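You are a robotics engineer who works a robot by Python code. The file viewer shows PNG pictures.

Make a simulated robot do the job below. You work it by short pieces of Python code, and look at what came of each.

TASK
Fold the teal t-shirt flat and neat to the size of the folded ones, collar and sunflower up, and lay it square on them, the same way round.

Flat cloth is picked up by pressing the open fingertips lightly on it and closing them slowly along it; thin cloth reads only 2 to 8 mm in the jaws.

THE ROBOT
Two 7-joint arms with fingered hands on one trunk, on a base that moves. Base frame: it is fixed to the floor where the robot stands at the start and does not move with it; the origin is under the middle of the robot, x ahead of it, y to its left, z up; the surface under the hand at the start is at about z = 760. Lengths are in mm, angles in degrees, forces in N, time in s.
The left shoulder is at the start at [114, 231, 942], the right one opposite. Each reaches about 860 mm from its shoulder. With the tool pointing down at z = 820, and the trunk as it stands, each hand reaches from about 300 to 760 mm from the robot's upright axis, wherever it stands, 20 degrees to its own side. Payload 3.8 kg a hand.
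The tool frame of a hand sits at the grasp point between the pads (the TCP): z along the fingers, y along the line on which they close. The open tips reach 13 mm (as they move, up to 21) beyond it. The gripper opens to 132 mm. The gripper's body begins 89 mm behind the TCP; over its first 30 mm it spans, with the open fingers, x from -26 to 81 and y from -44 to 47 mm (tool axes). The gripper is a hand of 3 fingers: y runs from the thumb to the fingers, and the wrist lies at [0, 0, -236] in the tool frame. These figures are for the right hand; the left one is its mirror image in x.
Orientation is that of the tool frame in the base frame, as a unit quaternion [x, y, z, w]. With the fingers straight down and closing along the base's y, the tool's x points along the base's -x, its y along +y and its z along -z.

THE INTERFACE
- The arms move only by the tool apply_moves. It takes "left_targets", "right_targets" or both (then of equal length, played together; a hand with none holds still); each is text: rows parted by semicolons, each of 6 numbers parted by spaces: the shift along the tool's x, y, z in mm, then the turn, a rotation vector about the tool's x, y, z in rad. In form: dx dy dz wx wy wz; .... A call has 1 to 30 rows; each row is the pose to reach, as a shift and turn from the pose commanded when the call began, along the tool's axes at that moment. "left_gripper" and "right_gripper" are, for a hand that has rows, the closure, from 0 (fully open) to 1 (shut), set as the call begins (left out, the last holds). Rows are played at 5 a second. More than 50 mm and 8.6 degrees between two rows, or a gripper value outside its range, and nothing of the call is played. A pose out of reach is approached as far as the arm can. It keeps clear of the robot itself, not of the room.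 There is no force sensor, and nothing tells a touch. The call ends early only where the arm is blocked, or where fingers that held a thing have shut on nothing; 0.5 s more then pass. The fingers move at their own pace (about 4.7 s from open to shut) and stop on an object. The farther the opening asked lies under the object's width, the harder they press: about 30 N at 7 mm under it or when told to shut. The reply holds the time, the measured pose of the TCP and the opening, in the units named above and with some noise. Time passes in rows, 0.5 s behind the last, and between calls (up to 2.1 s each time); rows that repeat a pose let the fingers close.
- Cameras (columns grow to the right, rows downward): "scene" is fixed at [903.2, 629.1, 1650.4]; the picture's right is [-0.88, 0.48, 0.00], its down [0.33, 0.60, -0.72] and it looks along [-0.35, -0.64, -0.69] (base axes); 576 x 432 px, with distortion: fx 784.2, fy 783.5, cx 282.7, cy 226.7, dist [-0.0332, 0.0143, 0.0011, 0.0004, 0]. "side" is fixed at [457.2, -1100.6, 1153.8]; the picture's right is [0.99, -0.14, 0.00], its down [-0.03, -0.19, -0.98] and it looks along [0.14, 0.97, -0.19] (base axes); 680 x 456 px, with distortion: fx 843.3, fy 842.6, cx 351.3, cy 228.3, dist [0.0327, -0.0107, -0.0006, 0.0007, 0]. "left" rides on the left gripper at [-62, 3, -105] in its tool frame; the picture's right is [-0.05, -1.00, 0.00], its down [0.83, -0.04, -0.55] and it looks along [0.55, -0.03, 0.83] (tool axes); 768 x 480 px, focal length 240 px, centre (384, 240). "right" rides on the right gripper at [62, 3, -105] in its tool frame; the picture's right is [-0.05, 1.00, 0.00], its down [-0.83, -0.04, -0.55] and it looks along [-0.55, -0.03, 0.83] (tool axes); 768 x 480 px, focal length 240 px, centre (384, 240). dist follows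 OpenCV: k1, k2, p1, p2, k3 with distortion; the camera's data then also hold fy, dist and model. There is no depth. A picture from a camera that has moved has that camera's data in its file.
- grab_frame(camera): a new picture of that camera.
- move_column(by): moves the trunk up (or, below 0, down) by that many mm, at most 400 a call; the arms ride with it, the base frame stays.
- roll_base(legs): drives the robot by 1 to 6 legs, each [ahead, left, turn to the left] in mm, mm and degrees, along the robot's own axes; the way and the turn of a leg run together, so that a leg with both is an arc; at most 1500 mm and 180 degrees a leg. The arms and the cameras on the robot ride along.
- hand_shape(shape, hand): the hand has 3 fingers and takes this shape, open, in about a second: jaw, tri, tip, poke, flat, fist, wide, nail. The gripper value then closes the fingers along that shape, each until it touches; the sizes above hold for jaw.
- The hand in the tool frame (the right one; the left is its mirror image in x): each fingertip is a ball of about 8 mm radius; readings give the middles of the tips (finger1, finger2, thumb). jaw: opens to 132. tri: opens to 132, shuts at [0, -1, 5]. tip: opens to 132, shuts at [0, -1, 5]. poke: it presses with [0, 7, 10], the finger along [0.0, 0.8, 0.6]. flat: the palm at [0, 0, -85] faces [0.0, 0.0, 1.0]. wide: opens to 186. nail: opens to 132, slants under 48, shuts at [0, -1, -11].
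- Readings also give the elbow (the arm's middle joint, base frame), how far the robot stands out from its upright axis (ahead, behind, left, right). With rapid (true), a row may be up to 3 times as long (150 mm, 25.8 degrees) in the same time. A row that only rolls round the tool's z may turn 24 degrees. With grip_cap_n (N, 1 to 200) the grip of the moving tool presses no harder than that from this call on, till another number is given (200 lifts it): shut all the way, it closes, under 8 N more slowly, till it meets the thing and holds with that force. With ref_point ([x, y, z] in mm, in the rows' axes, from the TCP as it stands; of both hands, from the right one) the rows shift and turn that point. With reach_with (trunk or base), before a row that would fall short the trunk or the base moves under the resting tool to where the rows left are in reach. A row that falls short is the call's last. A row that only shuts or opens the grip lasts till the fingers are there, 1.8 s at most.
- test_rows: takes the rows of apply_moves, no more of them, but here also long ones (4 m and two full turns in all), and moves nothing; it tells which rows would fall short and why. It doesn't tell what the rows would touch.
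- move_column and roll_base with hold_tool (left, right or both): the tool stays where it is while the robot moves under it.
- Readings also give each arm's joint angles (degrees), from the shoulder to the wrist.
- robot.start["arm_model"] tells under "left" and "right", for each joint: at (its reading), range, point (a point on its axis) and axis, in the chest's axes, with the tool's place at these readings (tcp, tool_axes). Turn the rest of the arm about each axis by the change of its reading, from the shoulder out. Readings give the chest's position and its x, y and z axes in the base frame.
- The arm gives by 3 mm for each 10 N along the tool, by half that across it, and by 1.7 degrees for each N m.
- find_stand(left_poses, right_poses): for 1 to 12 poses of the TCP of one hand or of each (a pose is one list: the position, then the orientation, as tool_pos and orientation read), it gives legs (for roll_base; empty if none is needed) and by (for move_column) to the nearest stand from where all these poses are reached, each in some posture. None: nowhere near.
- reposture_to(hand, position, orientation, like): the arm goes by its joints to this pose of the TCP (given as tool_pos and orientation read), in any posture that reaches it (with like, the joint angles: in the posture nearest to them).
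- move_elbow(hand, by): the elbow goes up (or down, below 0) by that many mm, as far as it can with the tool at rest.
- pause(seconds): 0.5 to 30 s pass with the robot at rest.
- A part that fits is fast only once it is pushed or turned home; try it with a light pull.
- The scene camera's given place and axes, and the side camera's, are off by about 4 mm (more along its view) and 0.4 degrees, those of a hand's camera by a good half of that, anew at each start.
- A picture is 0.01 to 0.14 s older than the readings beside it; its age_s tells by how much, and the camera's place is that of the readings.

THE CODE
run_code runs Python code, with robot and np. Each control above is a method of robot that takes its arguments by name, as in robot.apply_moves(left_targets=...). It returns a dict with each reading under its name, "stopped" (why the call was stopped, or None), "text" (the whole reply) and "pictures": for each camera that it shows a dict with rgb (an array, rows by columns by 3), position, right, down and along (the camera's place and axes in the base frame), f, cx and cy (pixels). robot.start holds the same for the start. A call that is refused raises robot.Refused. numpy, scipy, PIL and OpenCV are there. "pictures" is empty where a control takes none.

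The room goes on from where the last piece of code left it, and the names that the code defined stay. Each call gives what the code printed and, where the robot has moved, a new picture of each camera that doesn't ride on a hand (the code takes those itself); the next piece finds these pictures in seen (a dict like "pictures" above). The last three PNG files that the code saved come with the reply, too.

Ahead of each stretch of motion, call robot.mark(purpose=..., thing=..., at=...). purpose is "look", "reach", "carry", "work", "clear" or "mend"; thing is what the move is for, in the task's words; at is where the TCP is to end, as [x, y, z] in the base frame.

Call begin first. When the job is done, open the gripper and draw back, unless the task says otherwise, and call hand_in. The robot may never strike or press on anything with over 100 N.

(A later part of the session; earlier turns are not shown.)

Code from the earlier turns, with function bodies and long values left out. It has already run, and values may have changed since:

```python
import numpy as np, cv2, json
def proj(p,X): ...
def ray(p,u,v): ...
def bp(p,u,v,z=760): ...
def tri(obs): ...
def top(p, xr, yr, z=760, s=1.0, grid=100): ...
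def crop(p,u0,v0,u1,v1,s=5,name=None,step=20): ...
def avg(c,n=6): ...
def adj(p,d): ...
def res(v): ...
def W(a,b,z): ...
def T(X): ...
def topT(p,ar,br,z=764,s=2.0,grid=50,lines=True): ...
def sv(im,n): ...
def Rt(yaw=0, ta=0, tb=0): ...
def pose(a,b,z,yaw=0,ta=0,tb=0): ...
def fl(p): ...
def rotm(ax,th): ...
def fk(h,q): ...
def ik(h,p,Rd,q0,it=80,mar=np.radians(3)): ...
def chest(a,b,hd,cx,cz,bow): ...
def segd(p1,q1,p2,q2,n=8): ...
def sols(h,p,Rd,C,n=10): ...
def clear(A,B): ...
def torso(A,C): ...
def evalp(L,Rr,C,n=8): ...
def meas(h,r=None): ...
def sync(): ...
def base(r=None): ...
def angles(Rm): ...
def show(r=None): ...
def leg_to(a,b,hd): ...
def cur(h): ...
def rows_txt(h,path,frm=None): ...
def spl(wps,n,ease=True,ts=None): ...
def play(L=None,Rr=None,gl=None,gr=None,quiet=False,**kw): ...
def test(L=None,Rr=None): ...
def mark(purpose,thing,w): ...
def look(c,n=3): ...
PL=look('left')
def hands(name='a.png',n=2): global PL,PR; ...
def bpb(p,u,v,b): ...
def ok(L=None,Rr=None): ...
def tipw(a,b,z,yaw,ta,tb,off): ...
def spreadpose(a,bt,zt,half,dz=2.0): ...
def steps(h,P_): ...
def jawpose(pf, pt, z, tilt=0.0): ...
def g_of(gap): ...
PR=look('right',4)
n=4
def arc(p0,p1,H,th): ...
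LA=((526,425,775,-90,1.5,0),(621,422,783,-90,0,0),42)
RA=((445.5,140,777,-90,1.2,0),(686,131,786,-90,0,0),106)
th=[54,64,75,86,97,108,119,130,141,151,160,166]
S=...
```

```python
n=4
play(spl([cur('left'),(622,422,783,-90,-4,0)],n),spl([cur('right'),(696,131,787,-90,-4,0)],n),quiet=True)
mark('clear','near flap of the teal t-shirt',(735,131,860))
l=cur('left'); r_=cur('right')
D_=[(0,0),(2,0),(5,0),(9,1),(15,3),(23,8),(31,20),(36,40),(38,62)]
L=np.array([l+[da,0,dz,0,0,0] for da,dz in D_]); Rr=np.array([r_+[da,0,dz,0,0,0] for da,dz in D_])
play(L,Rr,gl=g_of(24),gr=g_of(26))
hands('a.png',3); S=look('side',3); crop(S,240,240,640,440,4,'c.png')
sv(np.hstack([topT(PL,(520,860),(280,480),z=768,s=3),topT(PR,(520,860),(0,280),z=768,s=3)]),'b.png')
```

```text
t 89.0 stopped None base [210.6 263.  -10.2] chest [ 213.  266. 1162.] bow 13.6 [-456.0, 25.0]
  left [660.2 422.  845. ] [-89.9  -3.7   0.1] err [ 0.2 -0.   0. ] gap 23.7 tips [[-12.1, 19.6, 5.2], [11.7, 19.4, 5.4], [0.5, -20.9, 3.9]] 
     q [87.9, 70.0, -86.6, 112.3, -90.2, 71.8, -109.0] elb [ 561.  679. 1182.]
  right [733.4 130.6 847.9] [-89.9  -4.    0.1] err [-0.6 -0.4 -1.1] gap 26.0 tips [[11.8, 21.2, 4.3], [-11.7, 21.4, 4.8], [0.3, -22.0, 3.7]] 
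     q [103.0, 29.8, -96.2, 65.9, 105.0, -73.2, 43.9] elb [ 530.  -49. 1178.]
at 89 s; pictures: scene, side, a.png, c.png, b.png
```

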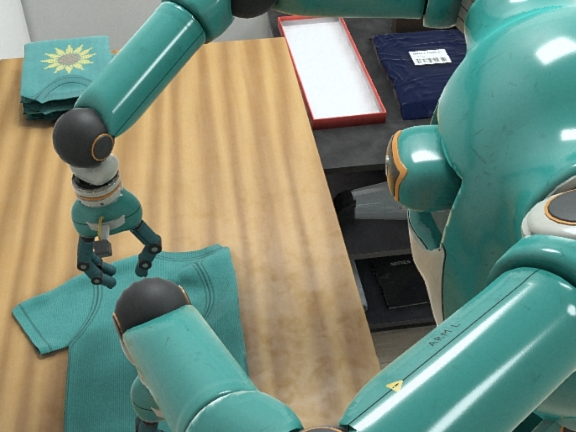

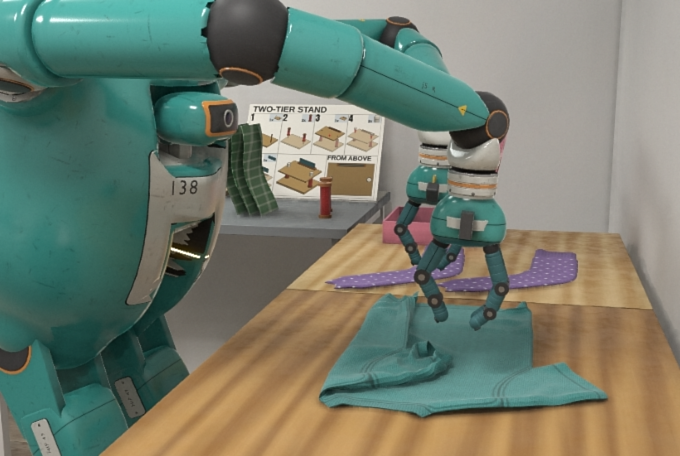

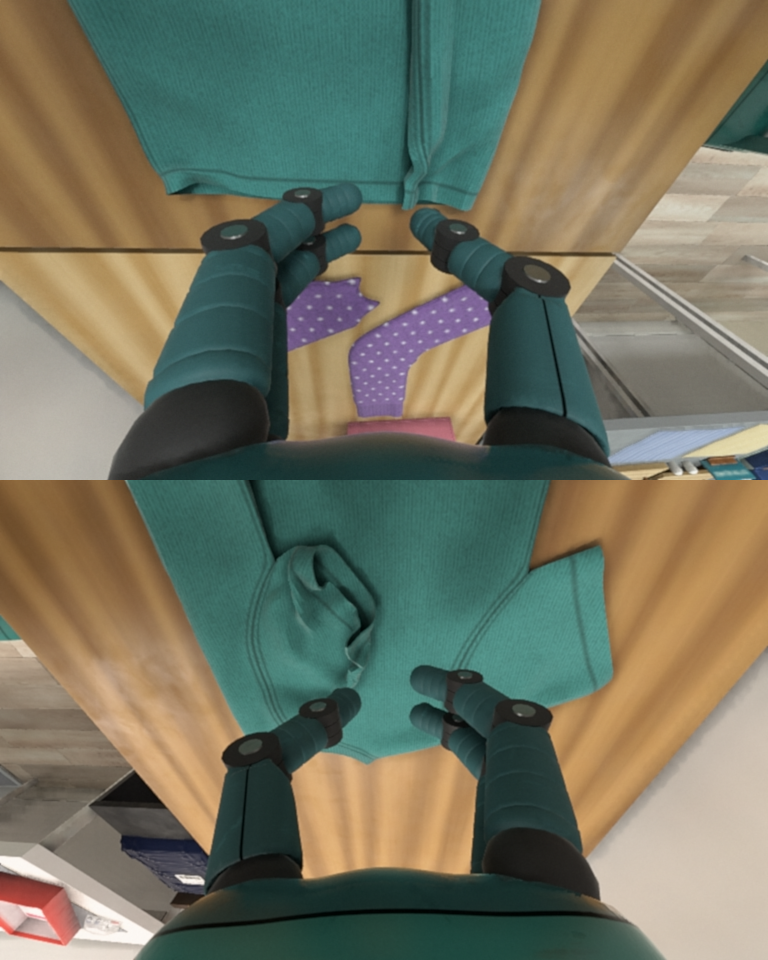

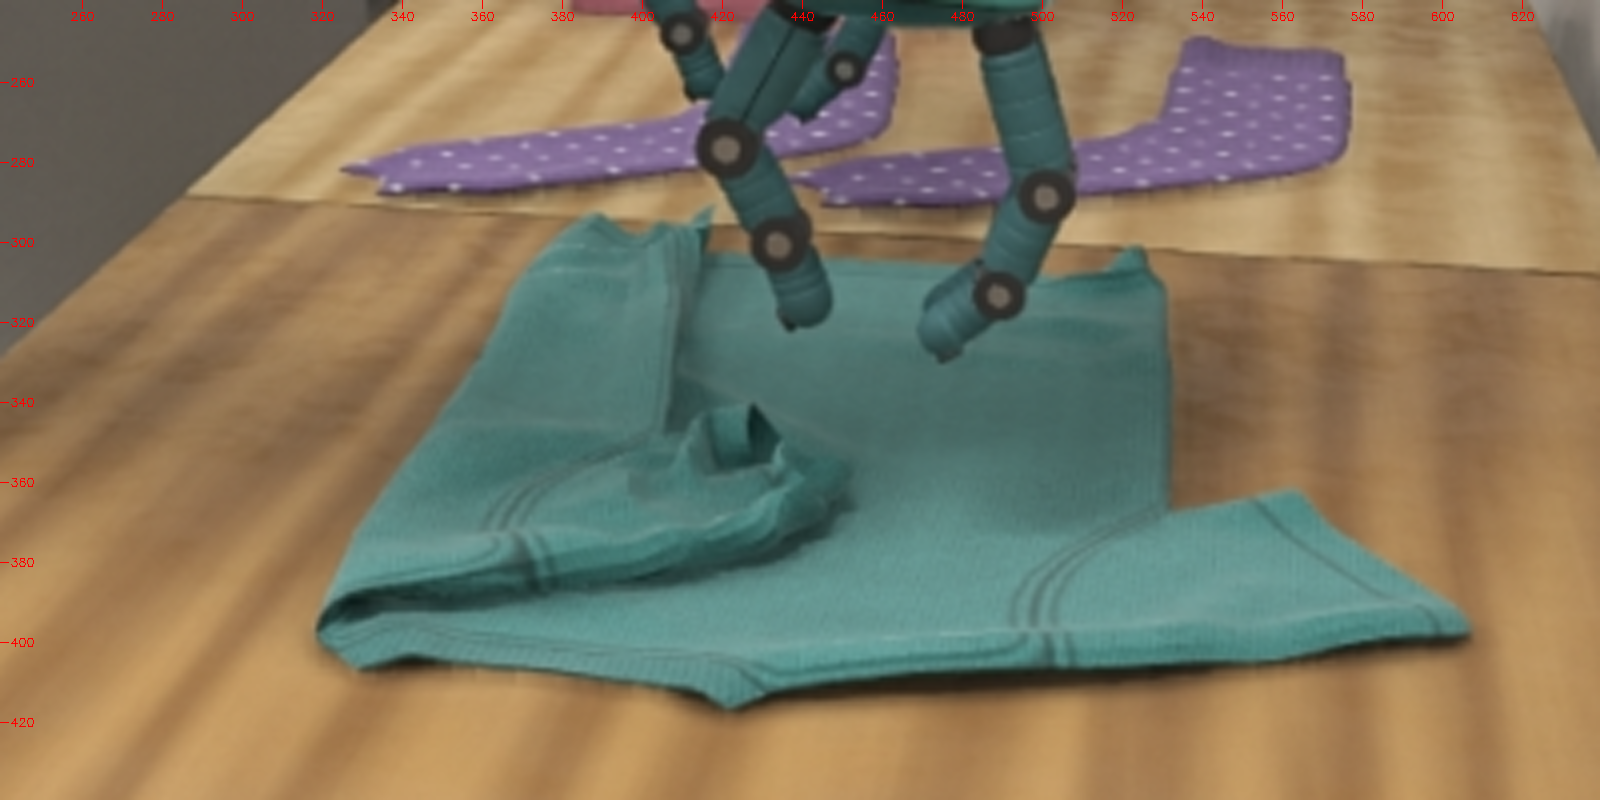

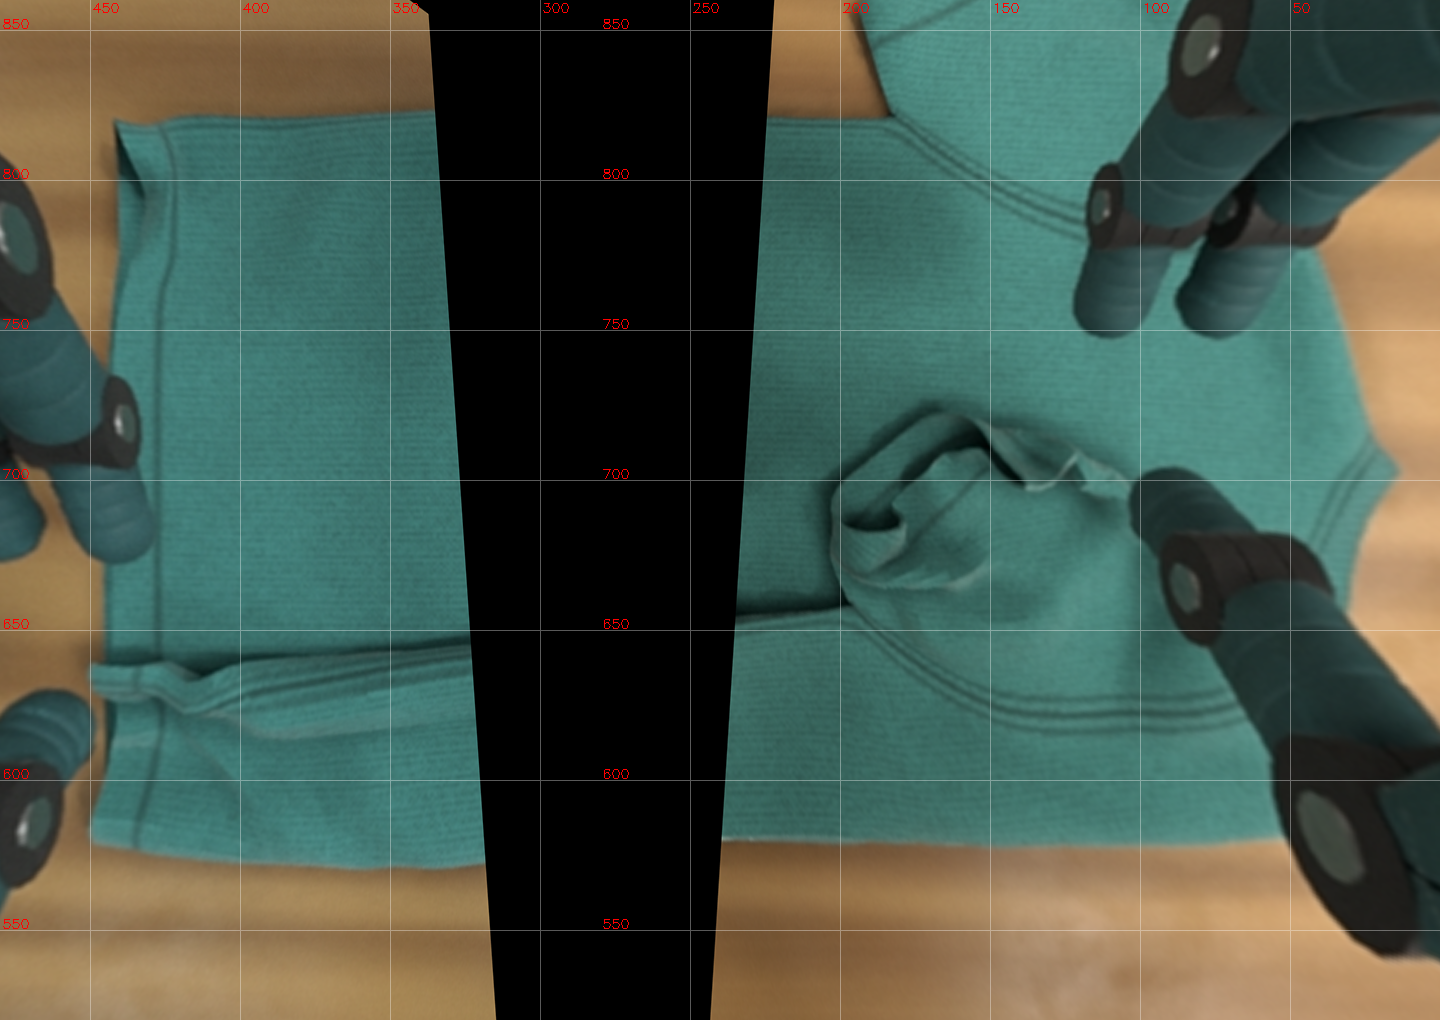

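```python
def spreadp(pt,zt,yaw,half,dz):
    t=np.degrees(np.arcsin((dz+1.2)/(2*half))); u=np.array([-np.sin(np.radians(yaw)),np.cos(np.radians(yaw))])
    return tipw(pt[0],pt[1],zt,yaw,t*u[0],t*u[1],(0,-half,3.8))
n=9
L1=spl([cur('left'),spreadp((588,420),805,-90,14.5,5),spreadp((586,420),768.5,-90,14.5,5)],n,ts=[0,2,3.2])
R1=spl([cur('right'),spreadp((632,149),815,-60,14.5,5),spreadp((628,149),770.5,-58,14.5,5)],n,ts=[0,2,3.2])
hs=14.5+np.arange(1,15)*2.8
L2=np.array([spreadp((586,420),768.5,-90,min(h,38),5) for h in hs]); R2=np.array([spreadp((628,149),770.5,-58,min(h,50),5) for h in hs])
print(steps('left',L1),steps('right',R1))
if ok(np.r_[L1,L2],np.r_[R1,R2]):
    mark('work','smooth the near flap of the teal t-shirt',R2[-1])
    play(L1,R1,gl=g_of(12.5),gr=g_of(12.5))
    hands('a.png',3); S=look('side',3); crop(S,240,240,640,440,4,'c.png')
```

```text
(np.float64(15.6), np.float64(4.1)) (np.float64(23.3), np.float64(8.3))
every row is in reach
t 91.3 stopped None base [210.5 263.  -10.2] chest [ 211.  266. 1162.] bow 13.6 [-456.0, 25.0]
  left [598.5 419.6 777.4] [-89.9  12.2   0.1] err [-0.8 -0.4  2.1] gap 12.9 tips [[-11.5, 14.9, 5.0], [12.0, 14.2, 5.5], [-0.1, -14.1, 3.4]] 
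     q [78.0, 68.6, -93.7, 131.7, -129.1, 68.7, -78.7] elb [ 553.  688. 1138.]
  right [638.2 155.3 780.5] [-58.1  10.5   6.4] err [-1.1 -0.8  3.2] gap 12.2 tips [[11.5, 13.8, 5.2], [-11.7, 13.9, 4.8], [0.3, -13.5, 2.9]] 
     q [98.5, 40.2, -103.8, 104.4, 71.7, -51.1, 50.8] elb [ 508. -112. 1166.]
at 91 s; pictures: scene, side, a.png, c.png
```

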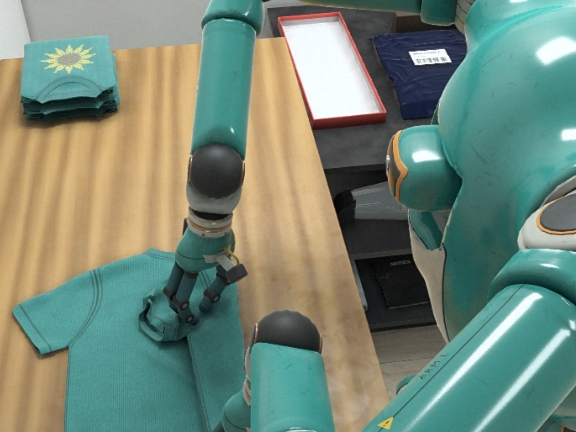

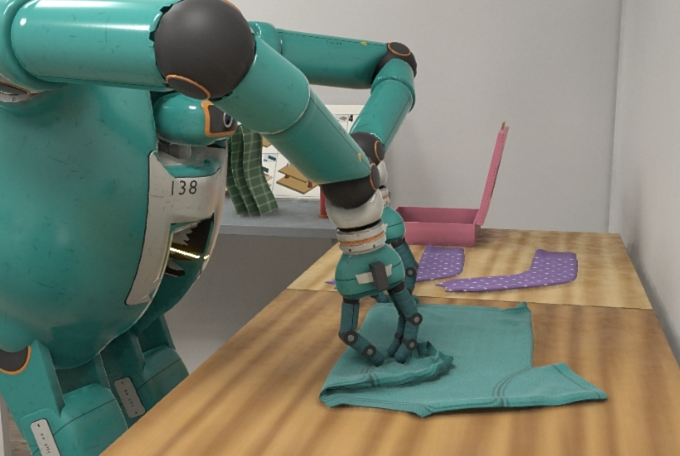

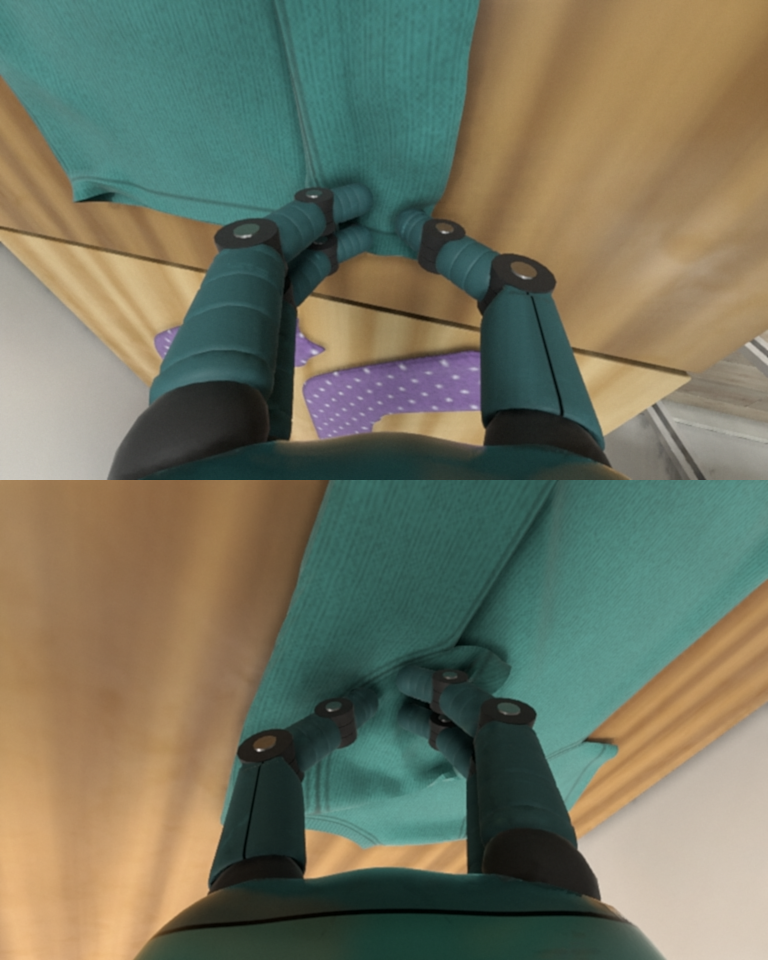

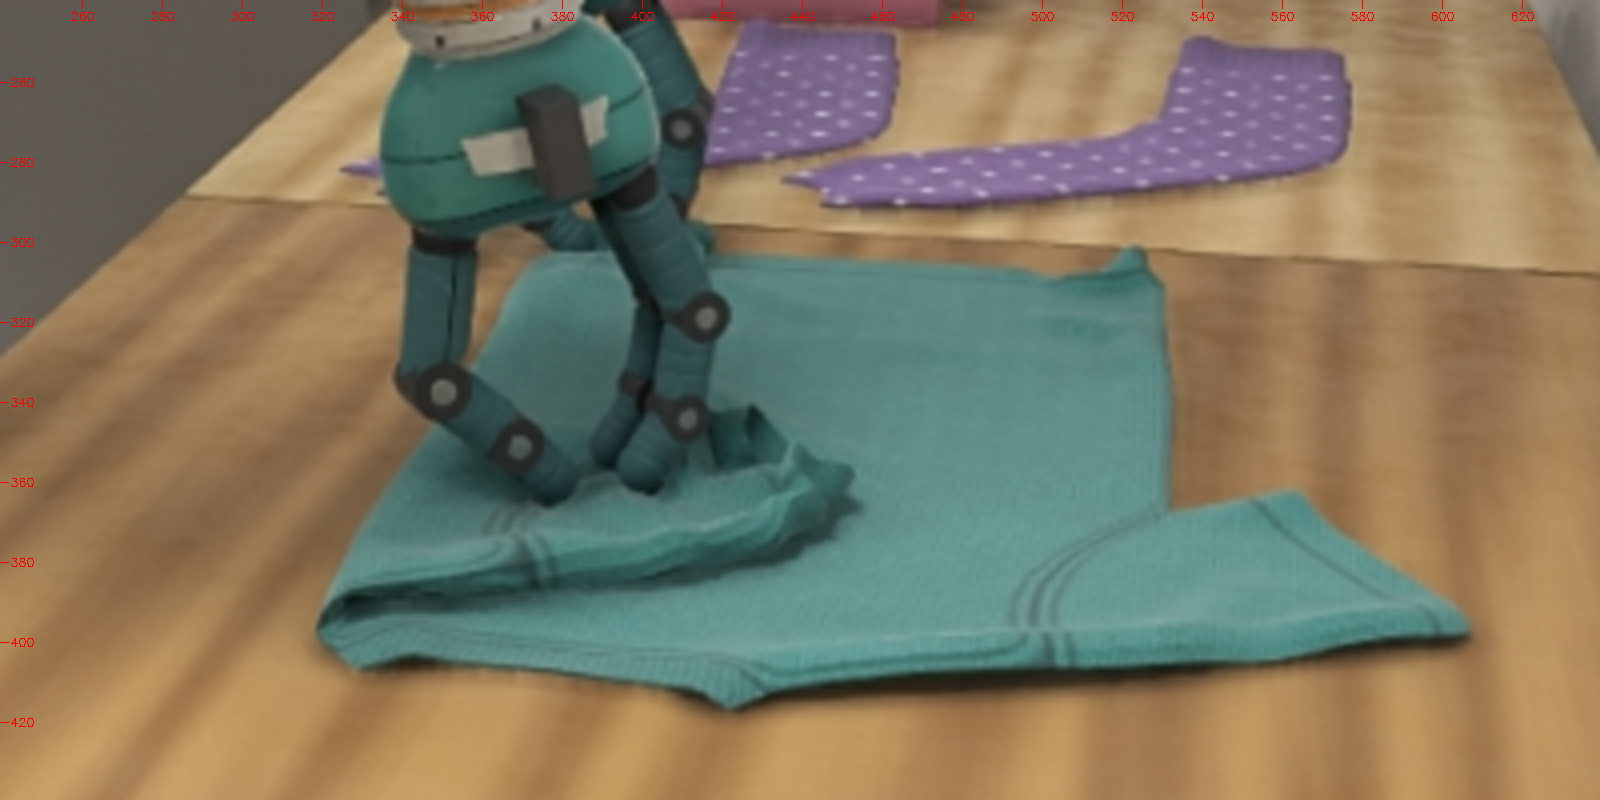

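```python
play(L2,R2,gl=g_of(59),gr=g_of(83))
l=cur('left'); r_=cur('right')
play(spl([l,l+[4,0,60,0,0,0]],4),spl([r_,r_+[4,0,60,0,0,0]],4),quiet=True)
hands('a.png',3); S=look('side',3); crop(S,240,240,640,440,4,'c.png')
sv(np.hstack([topT(PL,(520,860),(280,480),z=768,s=3),topT(PR,(520,860),(0,280),z=768,s=3)]),'b.png')
```

```text
t 94.6 stopped None base [210.7 263.1 -10.2] chest [ 212.  266. 1161.] bow 13.7 [-456.0, 25.0]
  left [623.8 419.9 777.6] [-89.8   4.6   0.2] err [ 0.3 -0.1  2.2] gap 57.5 tips [[-12.3, 36.5, 5.4], [11.5, 36.3, 6.2], [-0.7, -37.2, 4.3]] 
     q [81.0, 68.2, -92.2, 122.0, -113.4, 64.8, -91.7] elb [ 559.  682. 1147.]
  right [669.2 174.8 780.5] [-58.1   2.4   1.4] err [-0.9 -0.5  3.1] gap 82.6 tips [[11.7, 48.8, 6.0], [-11.7, 49.0, 4.7], [0.1, -50.4, 3.5]] 
     q [100.0, 30.4, -101.6, 86.4, 89.8, -59.0, 35.3] elb [ 527.  -58. 1158.]
at 96 s; pictures: scene, side, a.png, c.png, b.png
```

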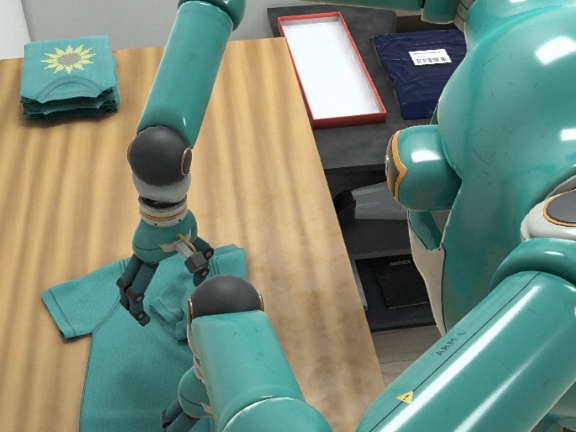

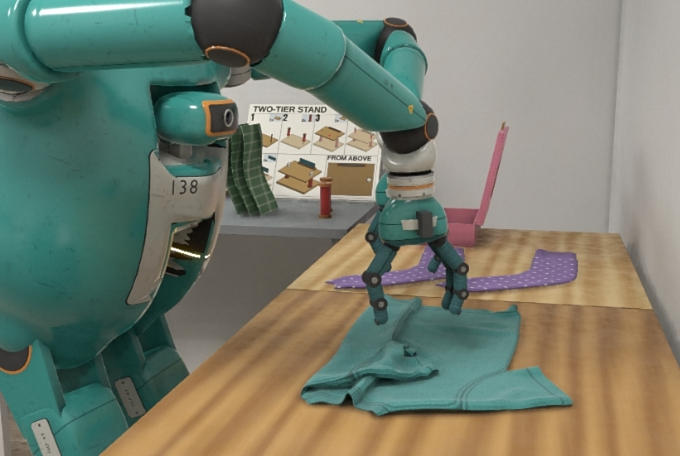

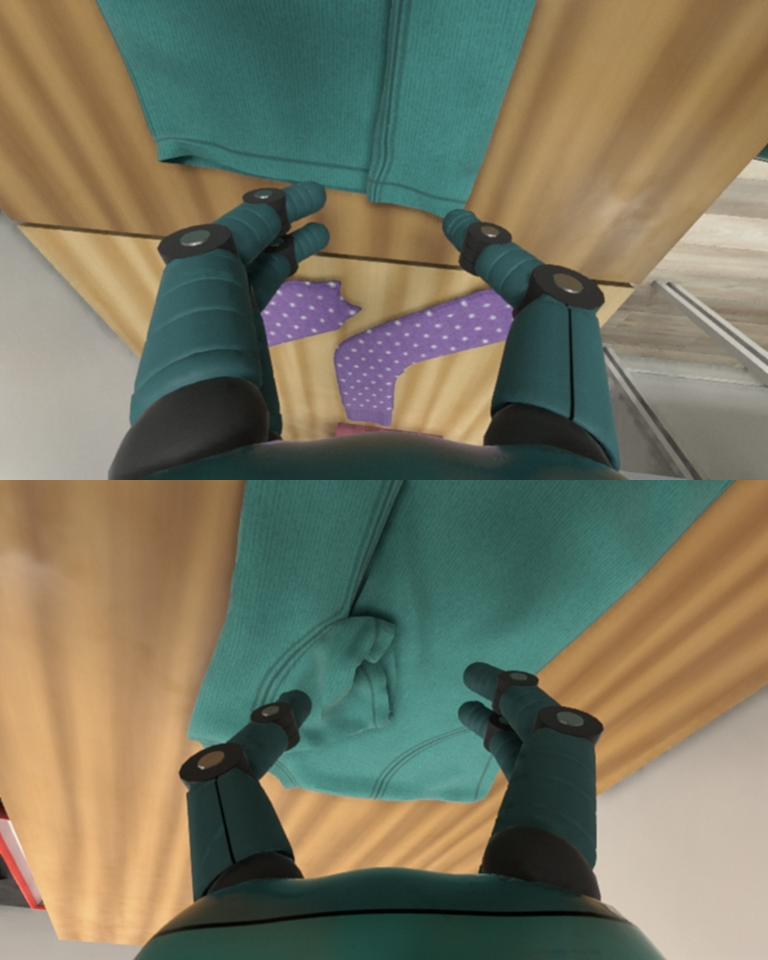

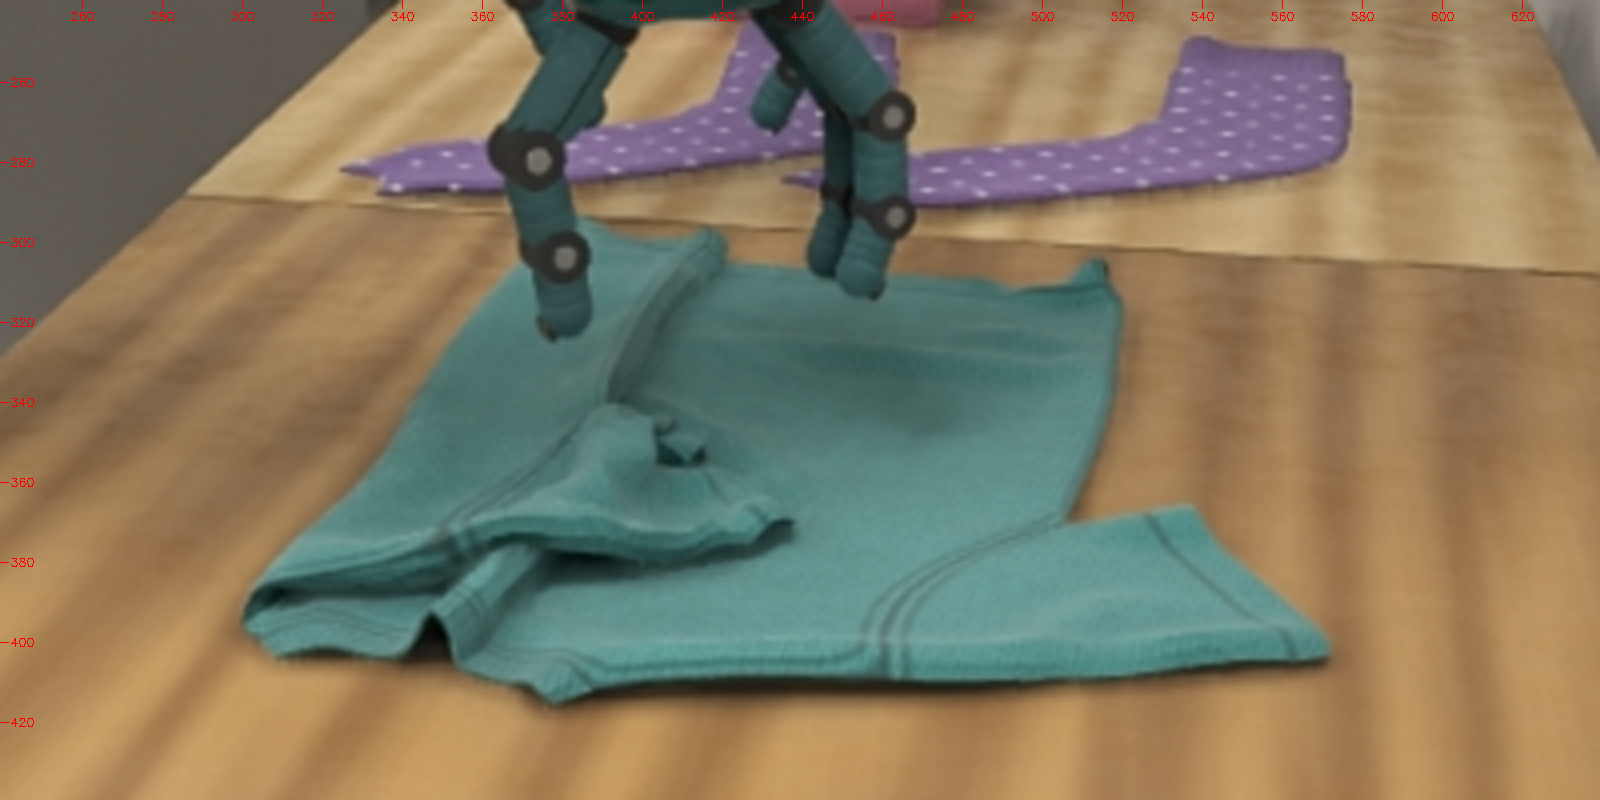

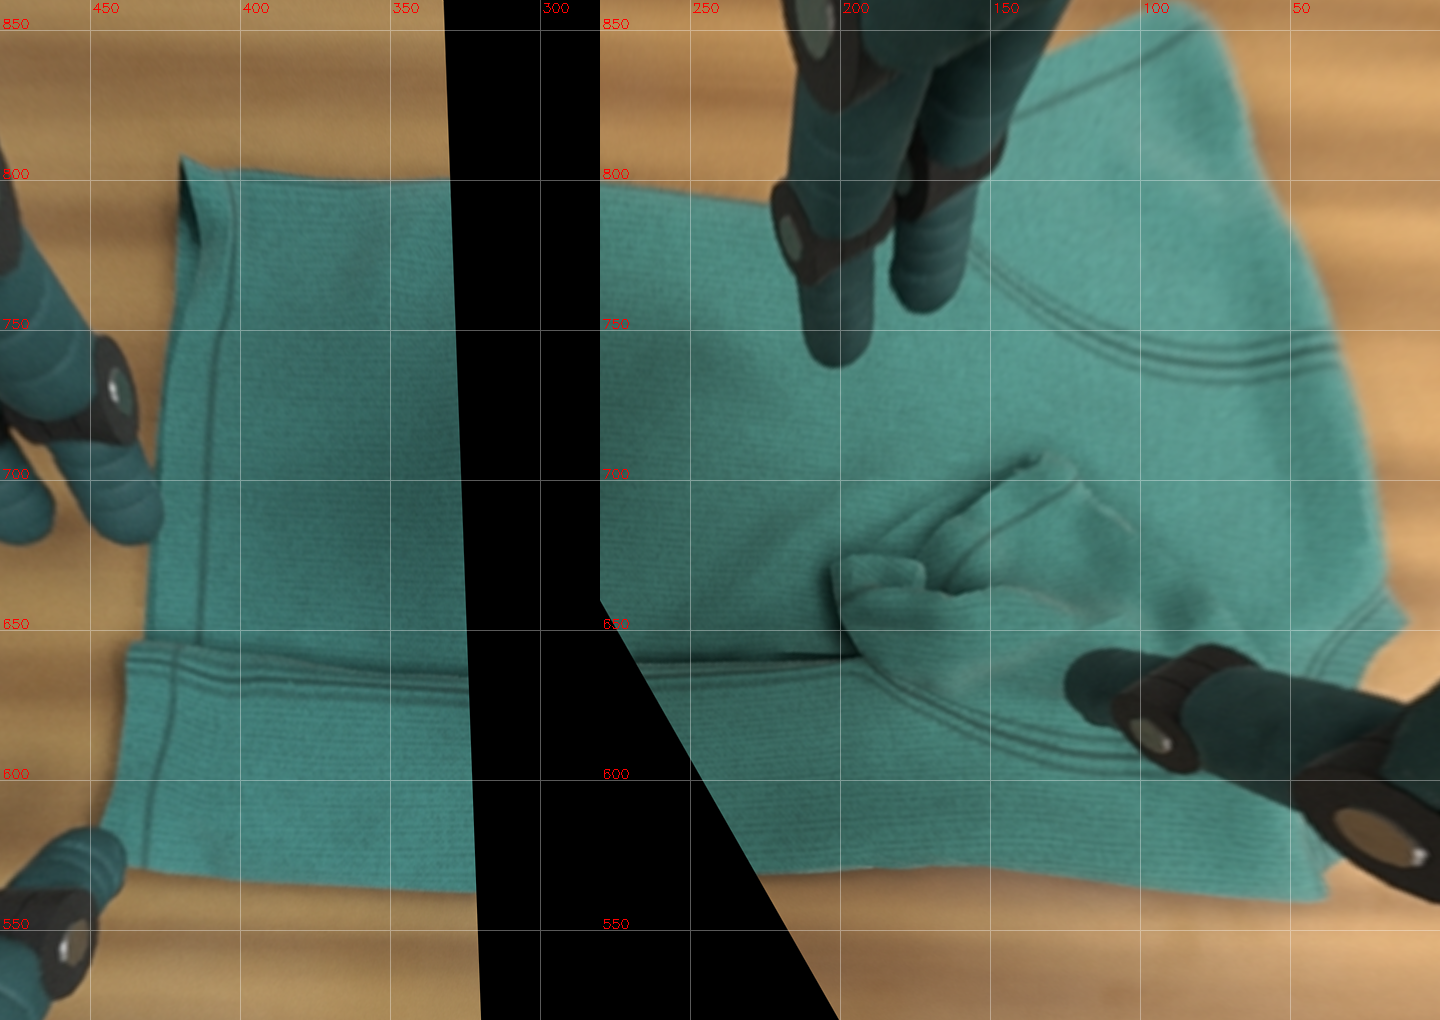

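```python
n=14
TL=(0,-19.5,3.7)
R1=spl([cur('right'),(600,130,835,-18,0,0),(581,120,805,-6,0,0),(581,120,774.5,-6,0,0.8)],n,ts=[0,3,4.2,5.6])
L1=spl([cur('left'),tipw(700,290,850,-85,12,-5,TL),tipw(762,146,805,-75,16,-8,TL),tipw(764,140,770.4,-75,16,-8,TL)],n,ts=[0,2.4,5,6.2])
L2=spl([L1[-1],tipw(803,154,770.4,-75,17,-8,TL)],7)
print(steps('left',L1),steps('right',R1))
if ok(np.r_[L1,L2],np.r_[R1,[R1[-1]]*7]):
    mark('mend','ridge in the teal t-shirt',L2[-1])
    play(L1,R1,gl=g_of(21))
    hands('a.png',3); S=look('side',3); crop(S,240,240,640,440,4,'c.png')
```

```text
(np.float64(43.2), np.float64(3.3)) (np.float64(18.1), np.float64(6.2))
every row is in reach
t 99.2 stopped None base [210.6 263.  -10.2] chest [ 212.  267. 1162.] bow 13.5 [-456.0, 25.0]
  left [781.5 146.2 779.1] [-75.1  16.1  -7.9] err [0.3 0.4 0.7] gap 21.4 tips [[-11.3, 18.6, 4.9], [11.8, 17.8, 5.4], [-0.6, -19.0, 4.2]] 
     q [89.2, 23.1, -85.2, 66.9, -111.4, 61.1, -85.6] elb [ 608.  441. 1095.]
  right [581.4 120.1 778.7] [-5.9  0.1  0.9] err [0.4 0.1 4.2] gap 82.6 tips [[12.4, 49.4, 4.9], [-11.7, 49.0, 4.7], [0.4, -50.2, 4.6]] 
     q [99.0, 42.9, -105.3, 108.6, 81.8, -57.4, -6.2] elb [ 502. -124. 1175.]
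at 99 s; pictures: scene, side, a.png, c.png
```

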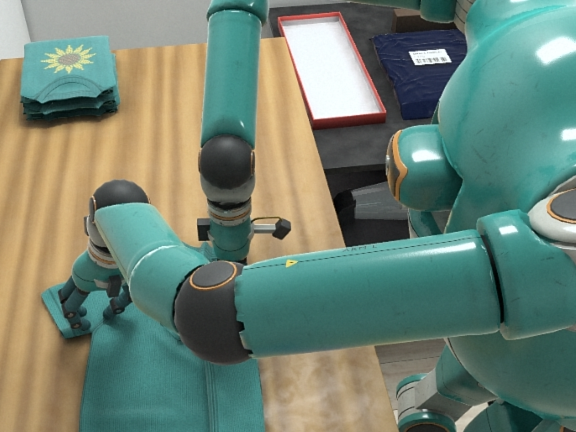

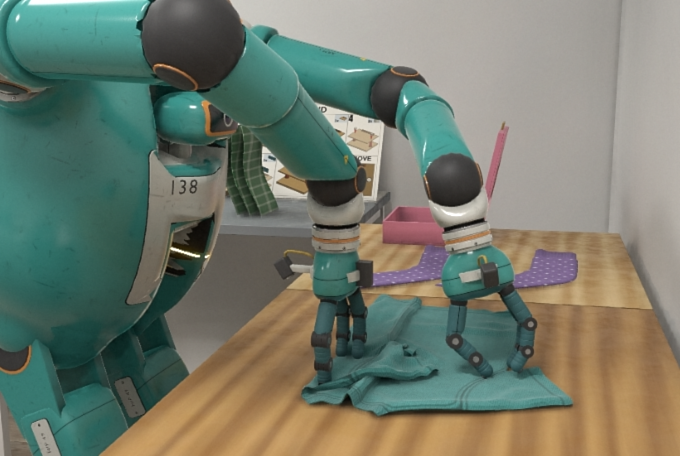

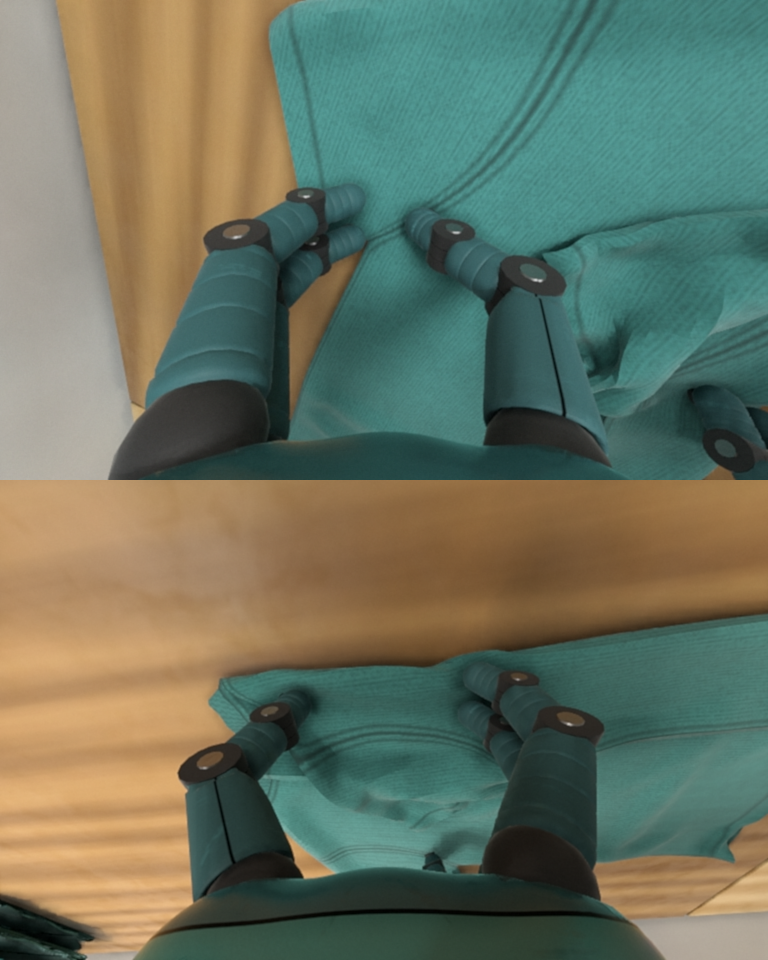

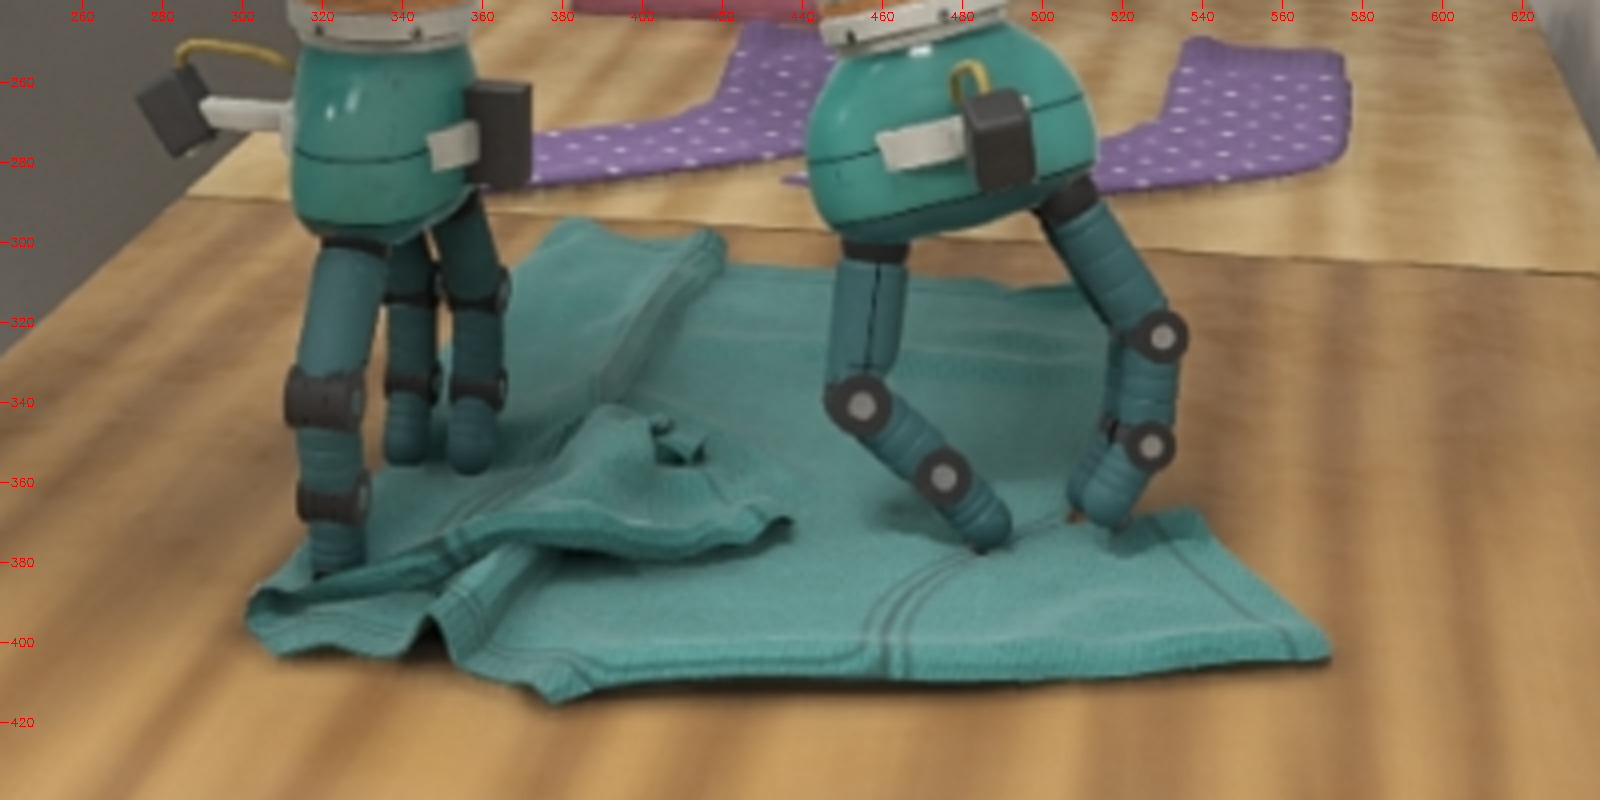

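```python
L2=spl([L1[-1],tipw(768,141,769.8,-75,16,-8,TL),tipw(803,154,769.8,-75,17,-8,TL)],7)
play(L2,None)
hands('a.png',3); S=look('side',3); crop(S,240,240,640,440,4,'c.png')
C=look('scene',3); sv(np.hstack([topT(S,(480,940),(-30,500),s=1.6),topT(C,(480,940),(-30,500),s=1.6)]),'b.png')
```

```text
t 101.1 stopped None base [210.7 263.1 -10.2] chest [ 211.  267. 1162.] bow 13.5 [-456.0, 25.0]
  left [818.3 159.1 779.8] [-75.   16.8  -8. ] err [-1.8 -0.8  1.7] gap 21.4 tips [[-11.3, 18.6, 4.9], [11.8, 17.8, 5.4], [0.0, -20.9, 4.4]] 
     q [89.1, 22.4, -84.1, 58.8, -108.6, 59.1, -93.6] elb [ 607.  437. 1094.]
  right [581.5 120.2 778.8] [-5.9  0.1  0.9] err [0.5 0.2 4.3] gap 82.8 tips [[11.9, 49.6, 4.4], [-11.7, 49.0, 4.7], [0.4, -50.2, 4.6]] 
     q [99.1, 42.9, -105.3, 108.6, 81.8, -57.5, -6.1] elb [ 502. -123. 1174.]
at 101 s; pictures: scene, side, a.png, c.png, b.png
```

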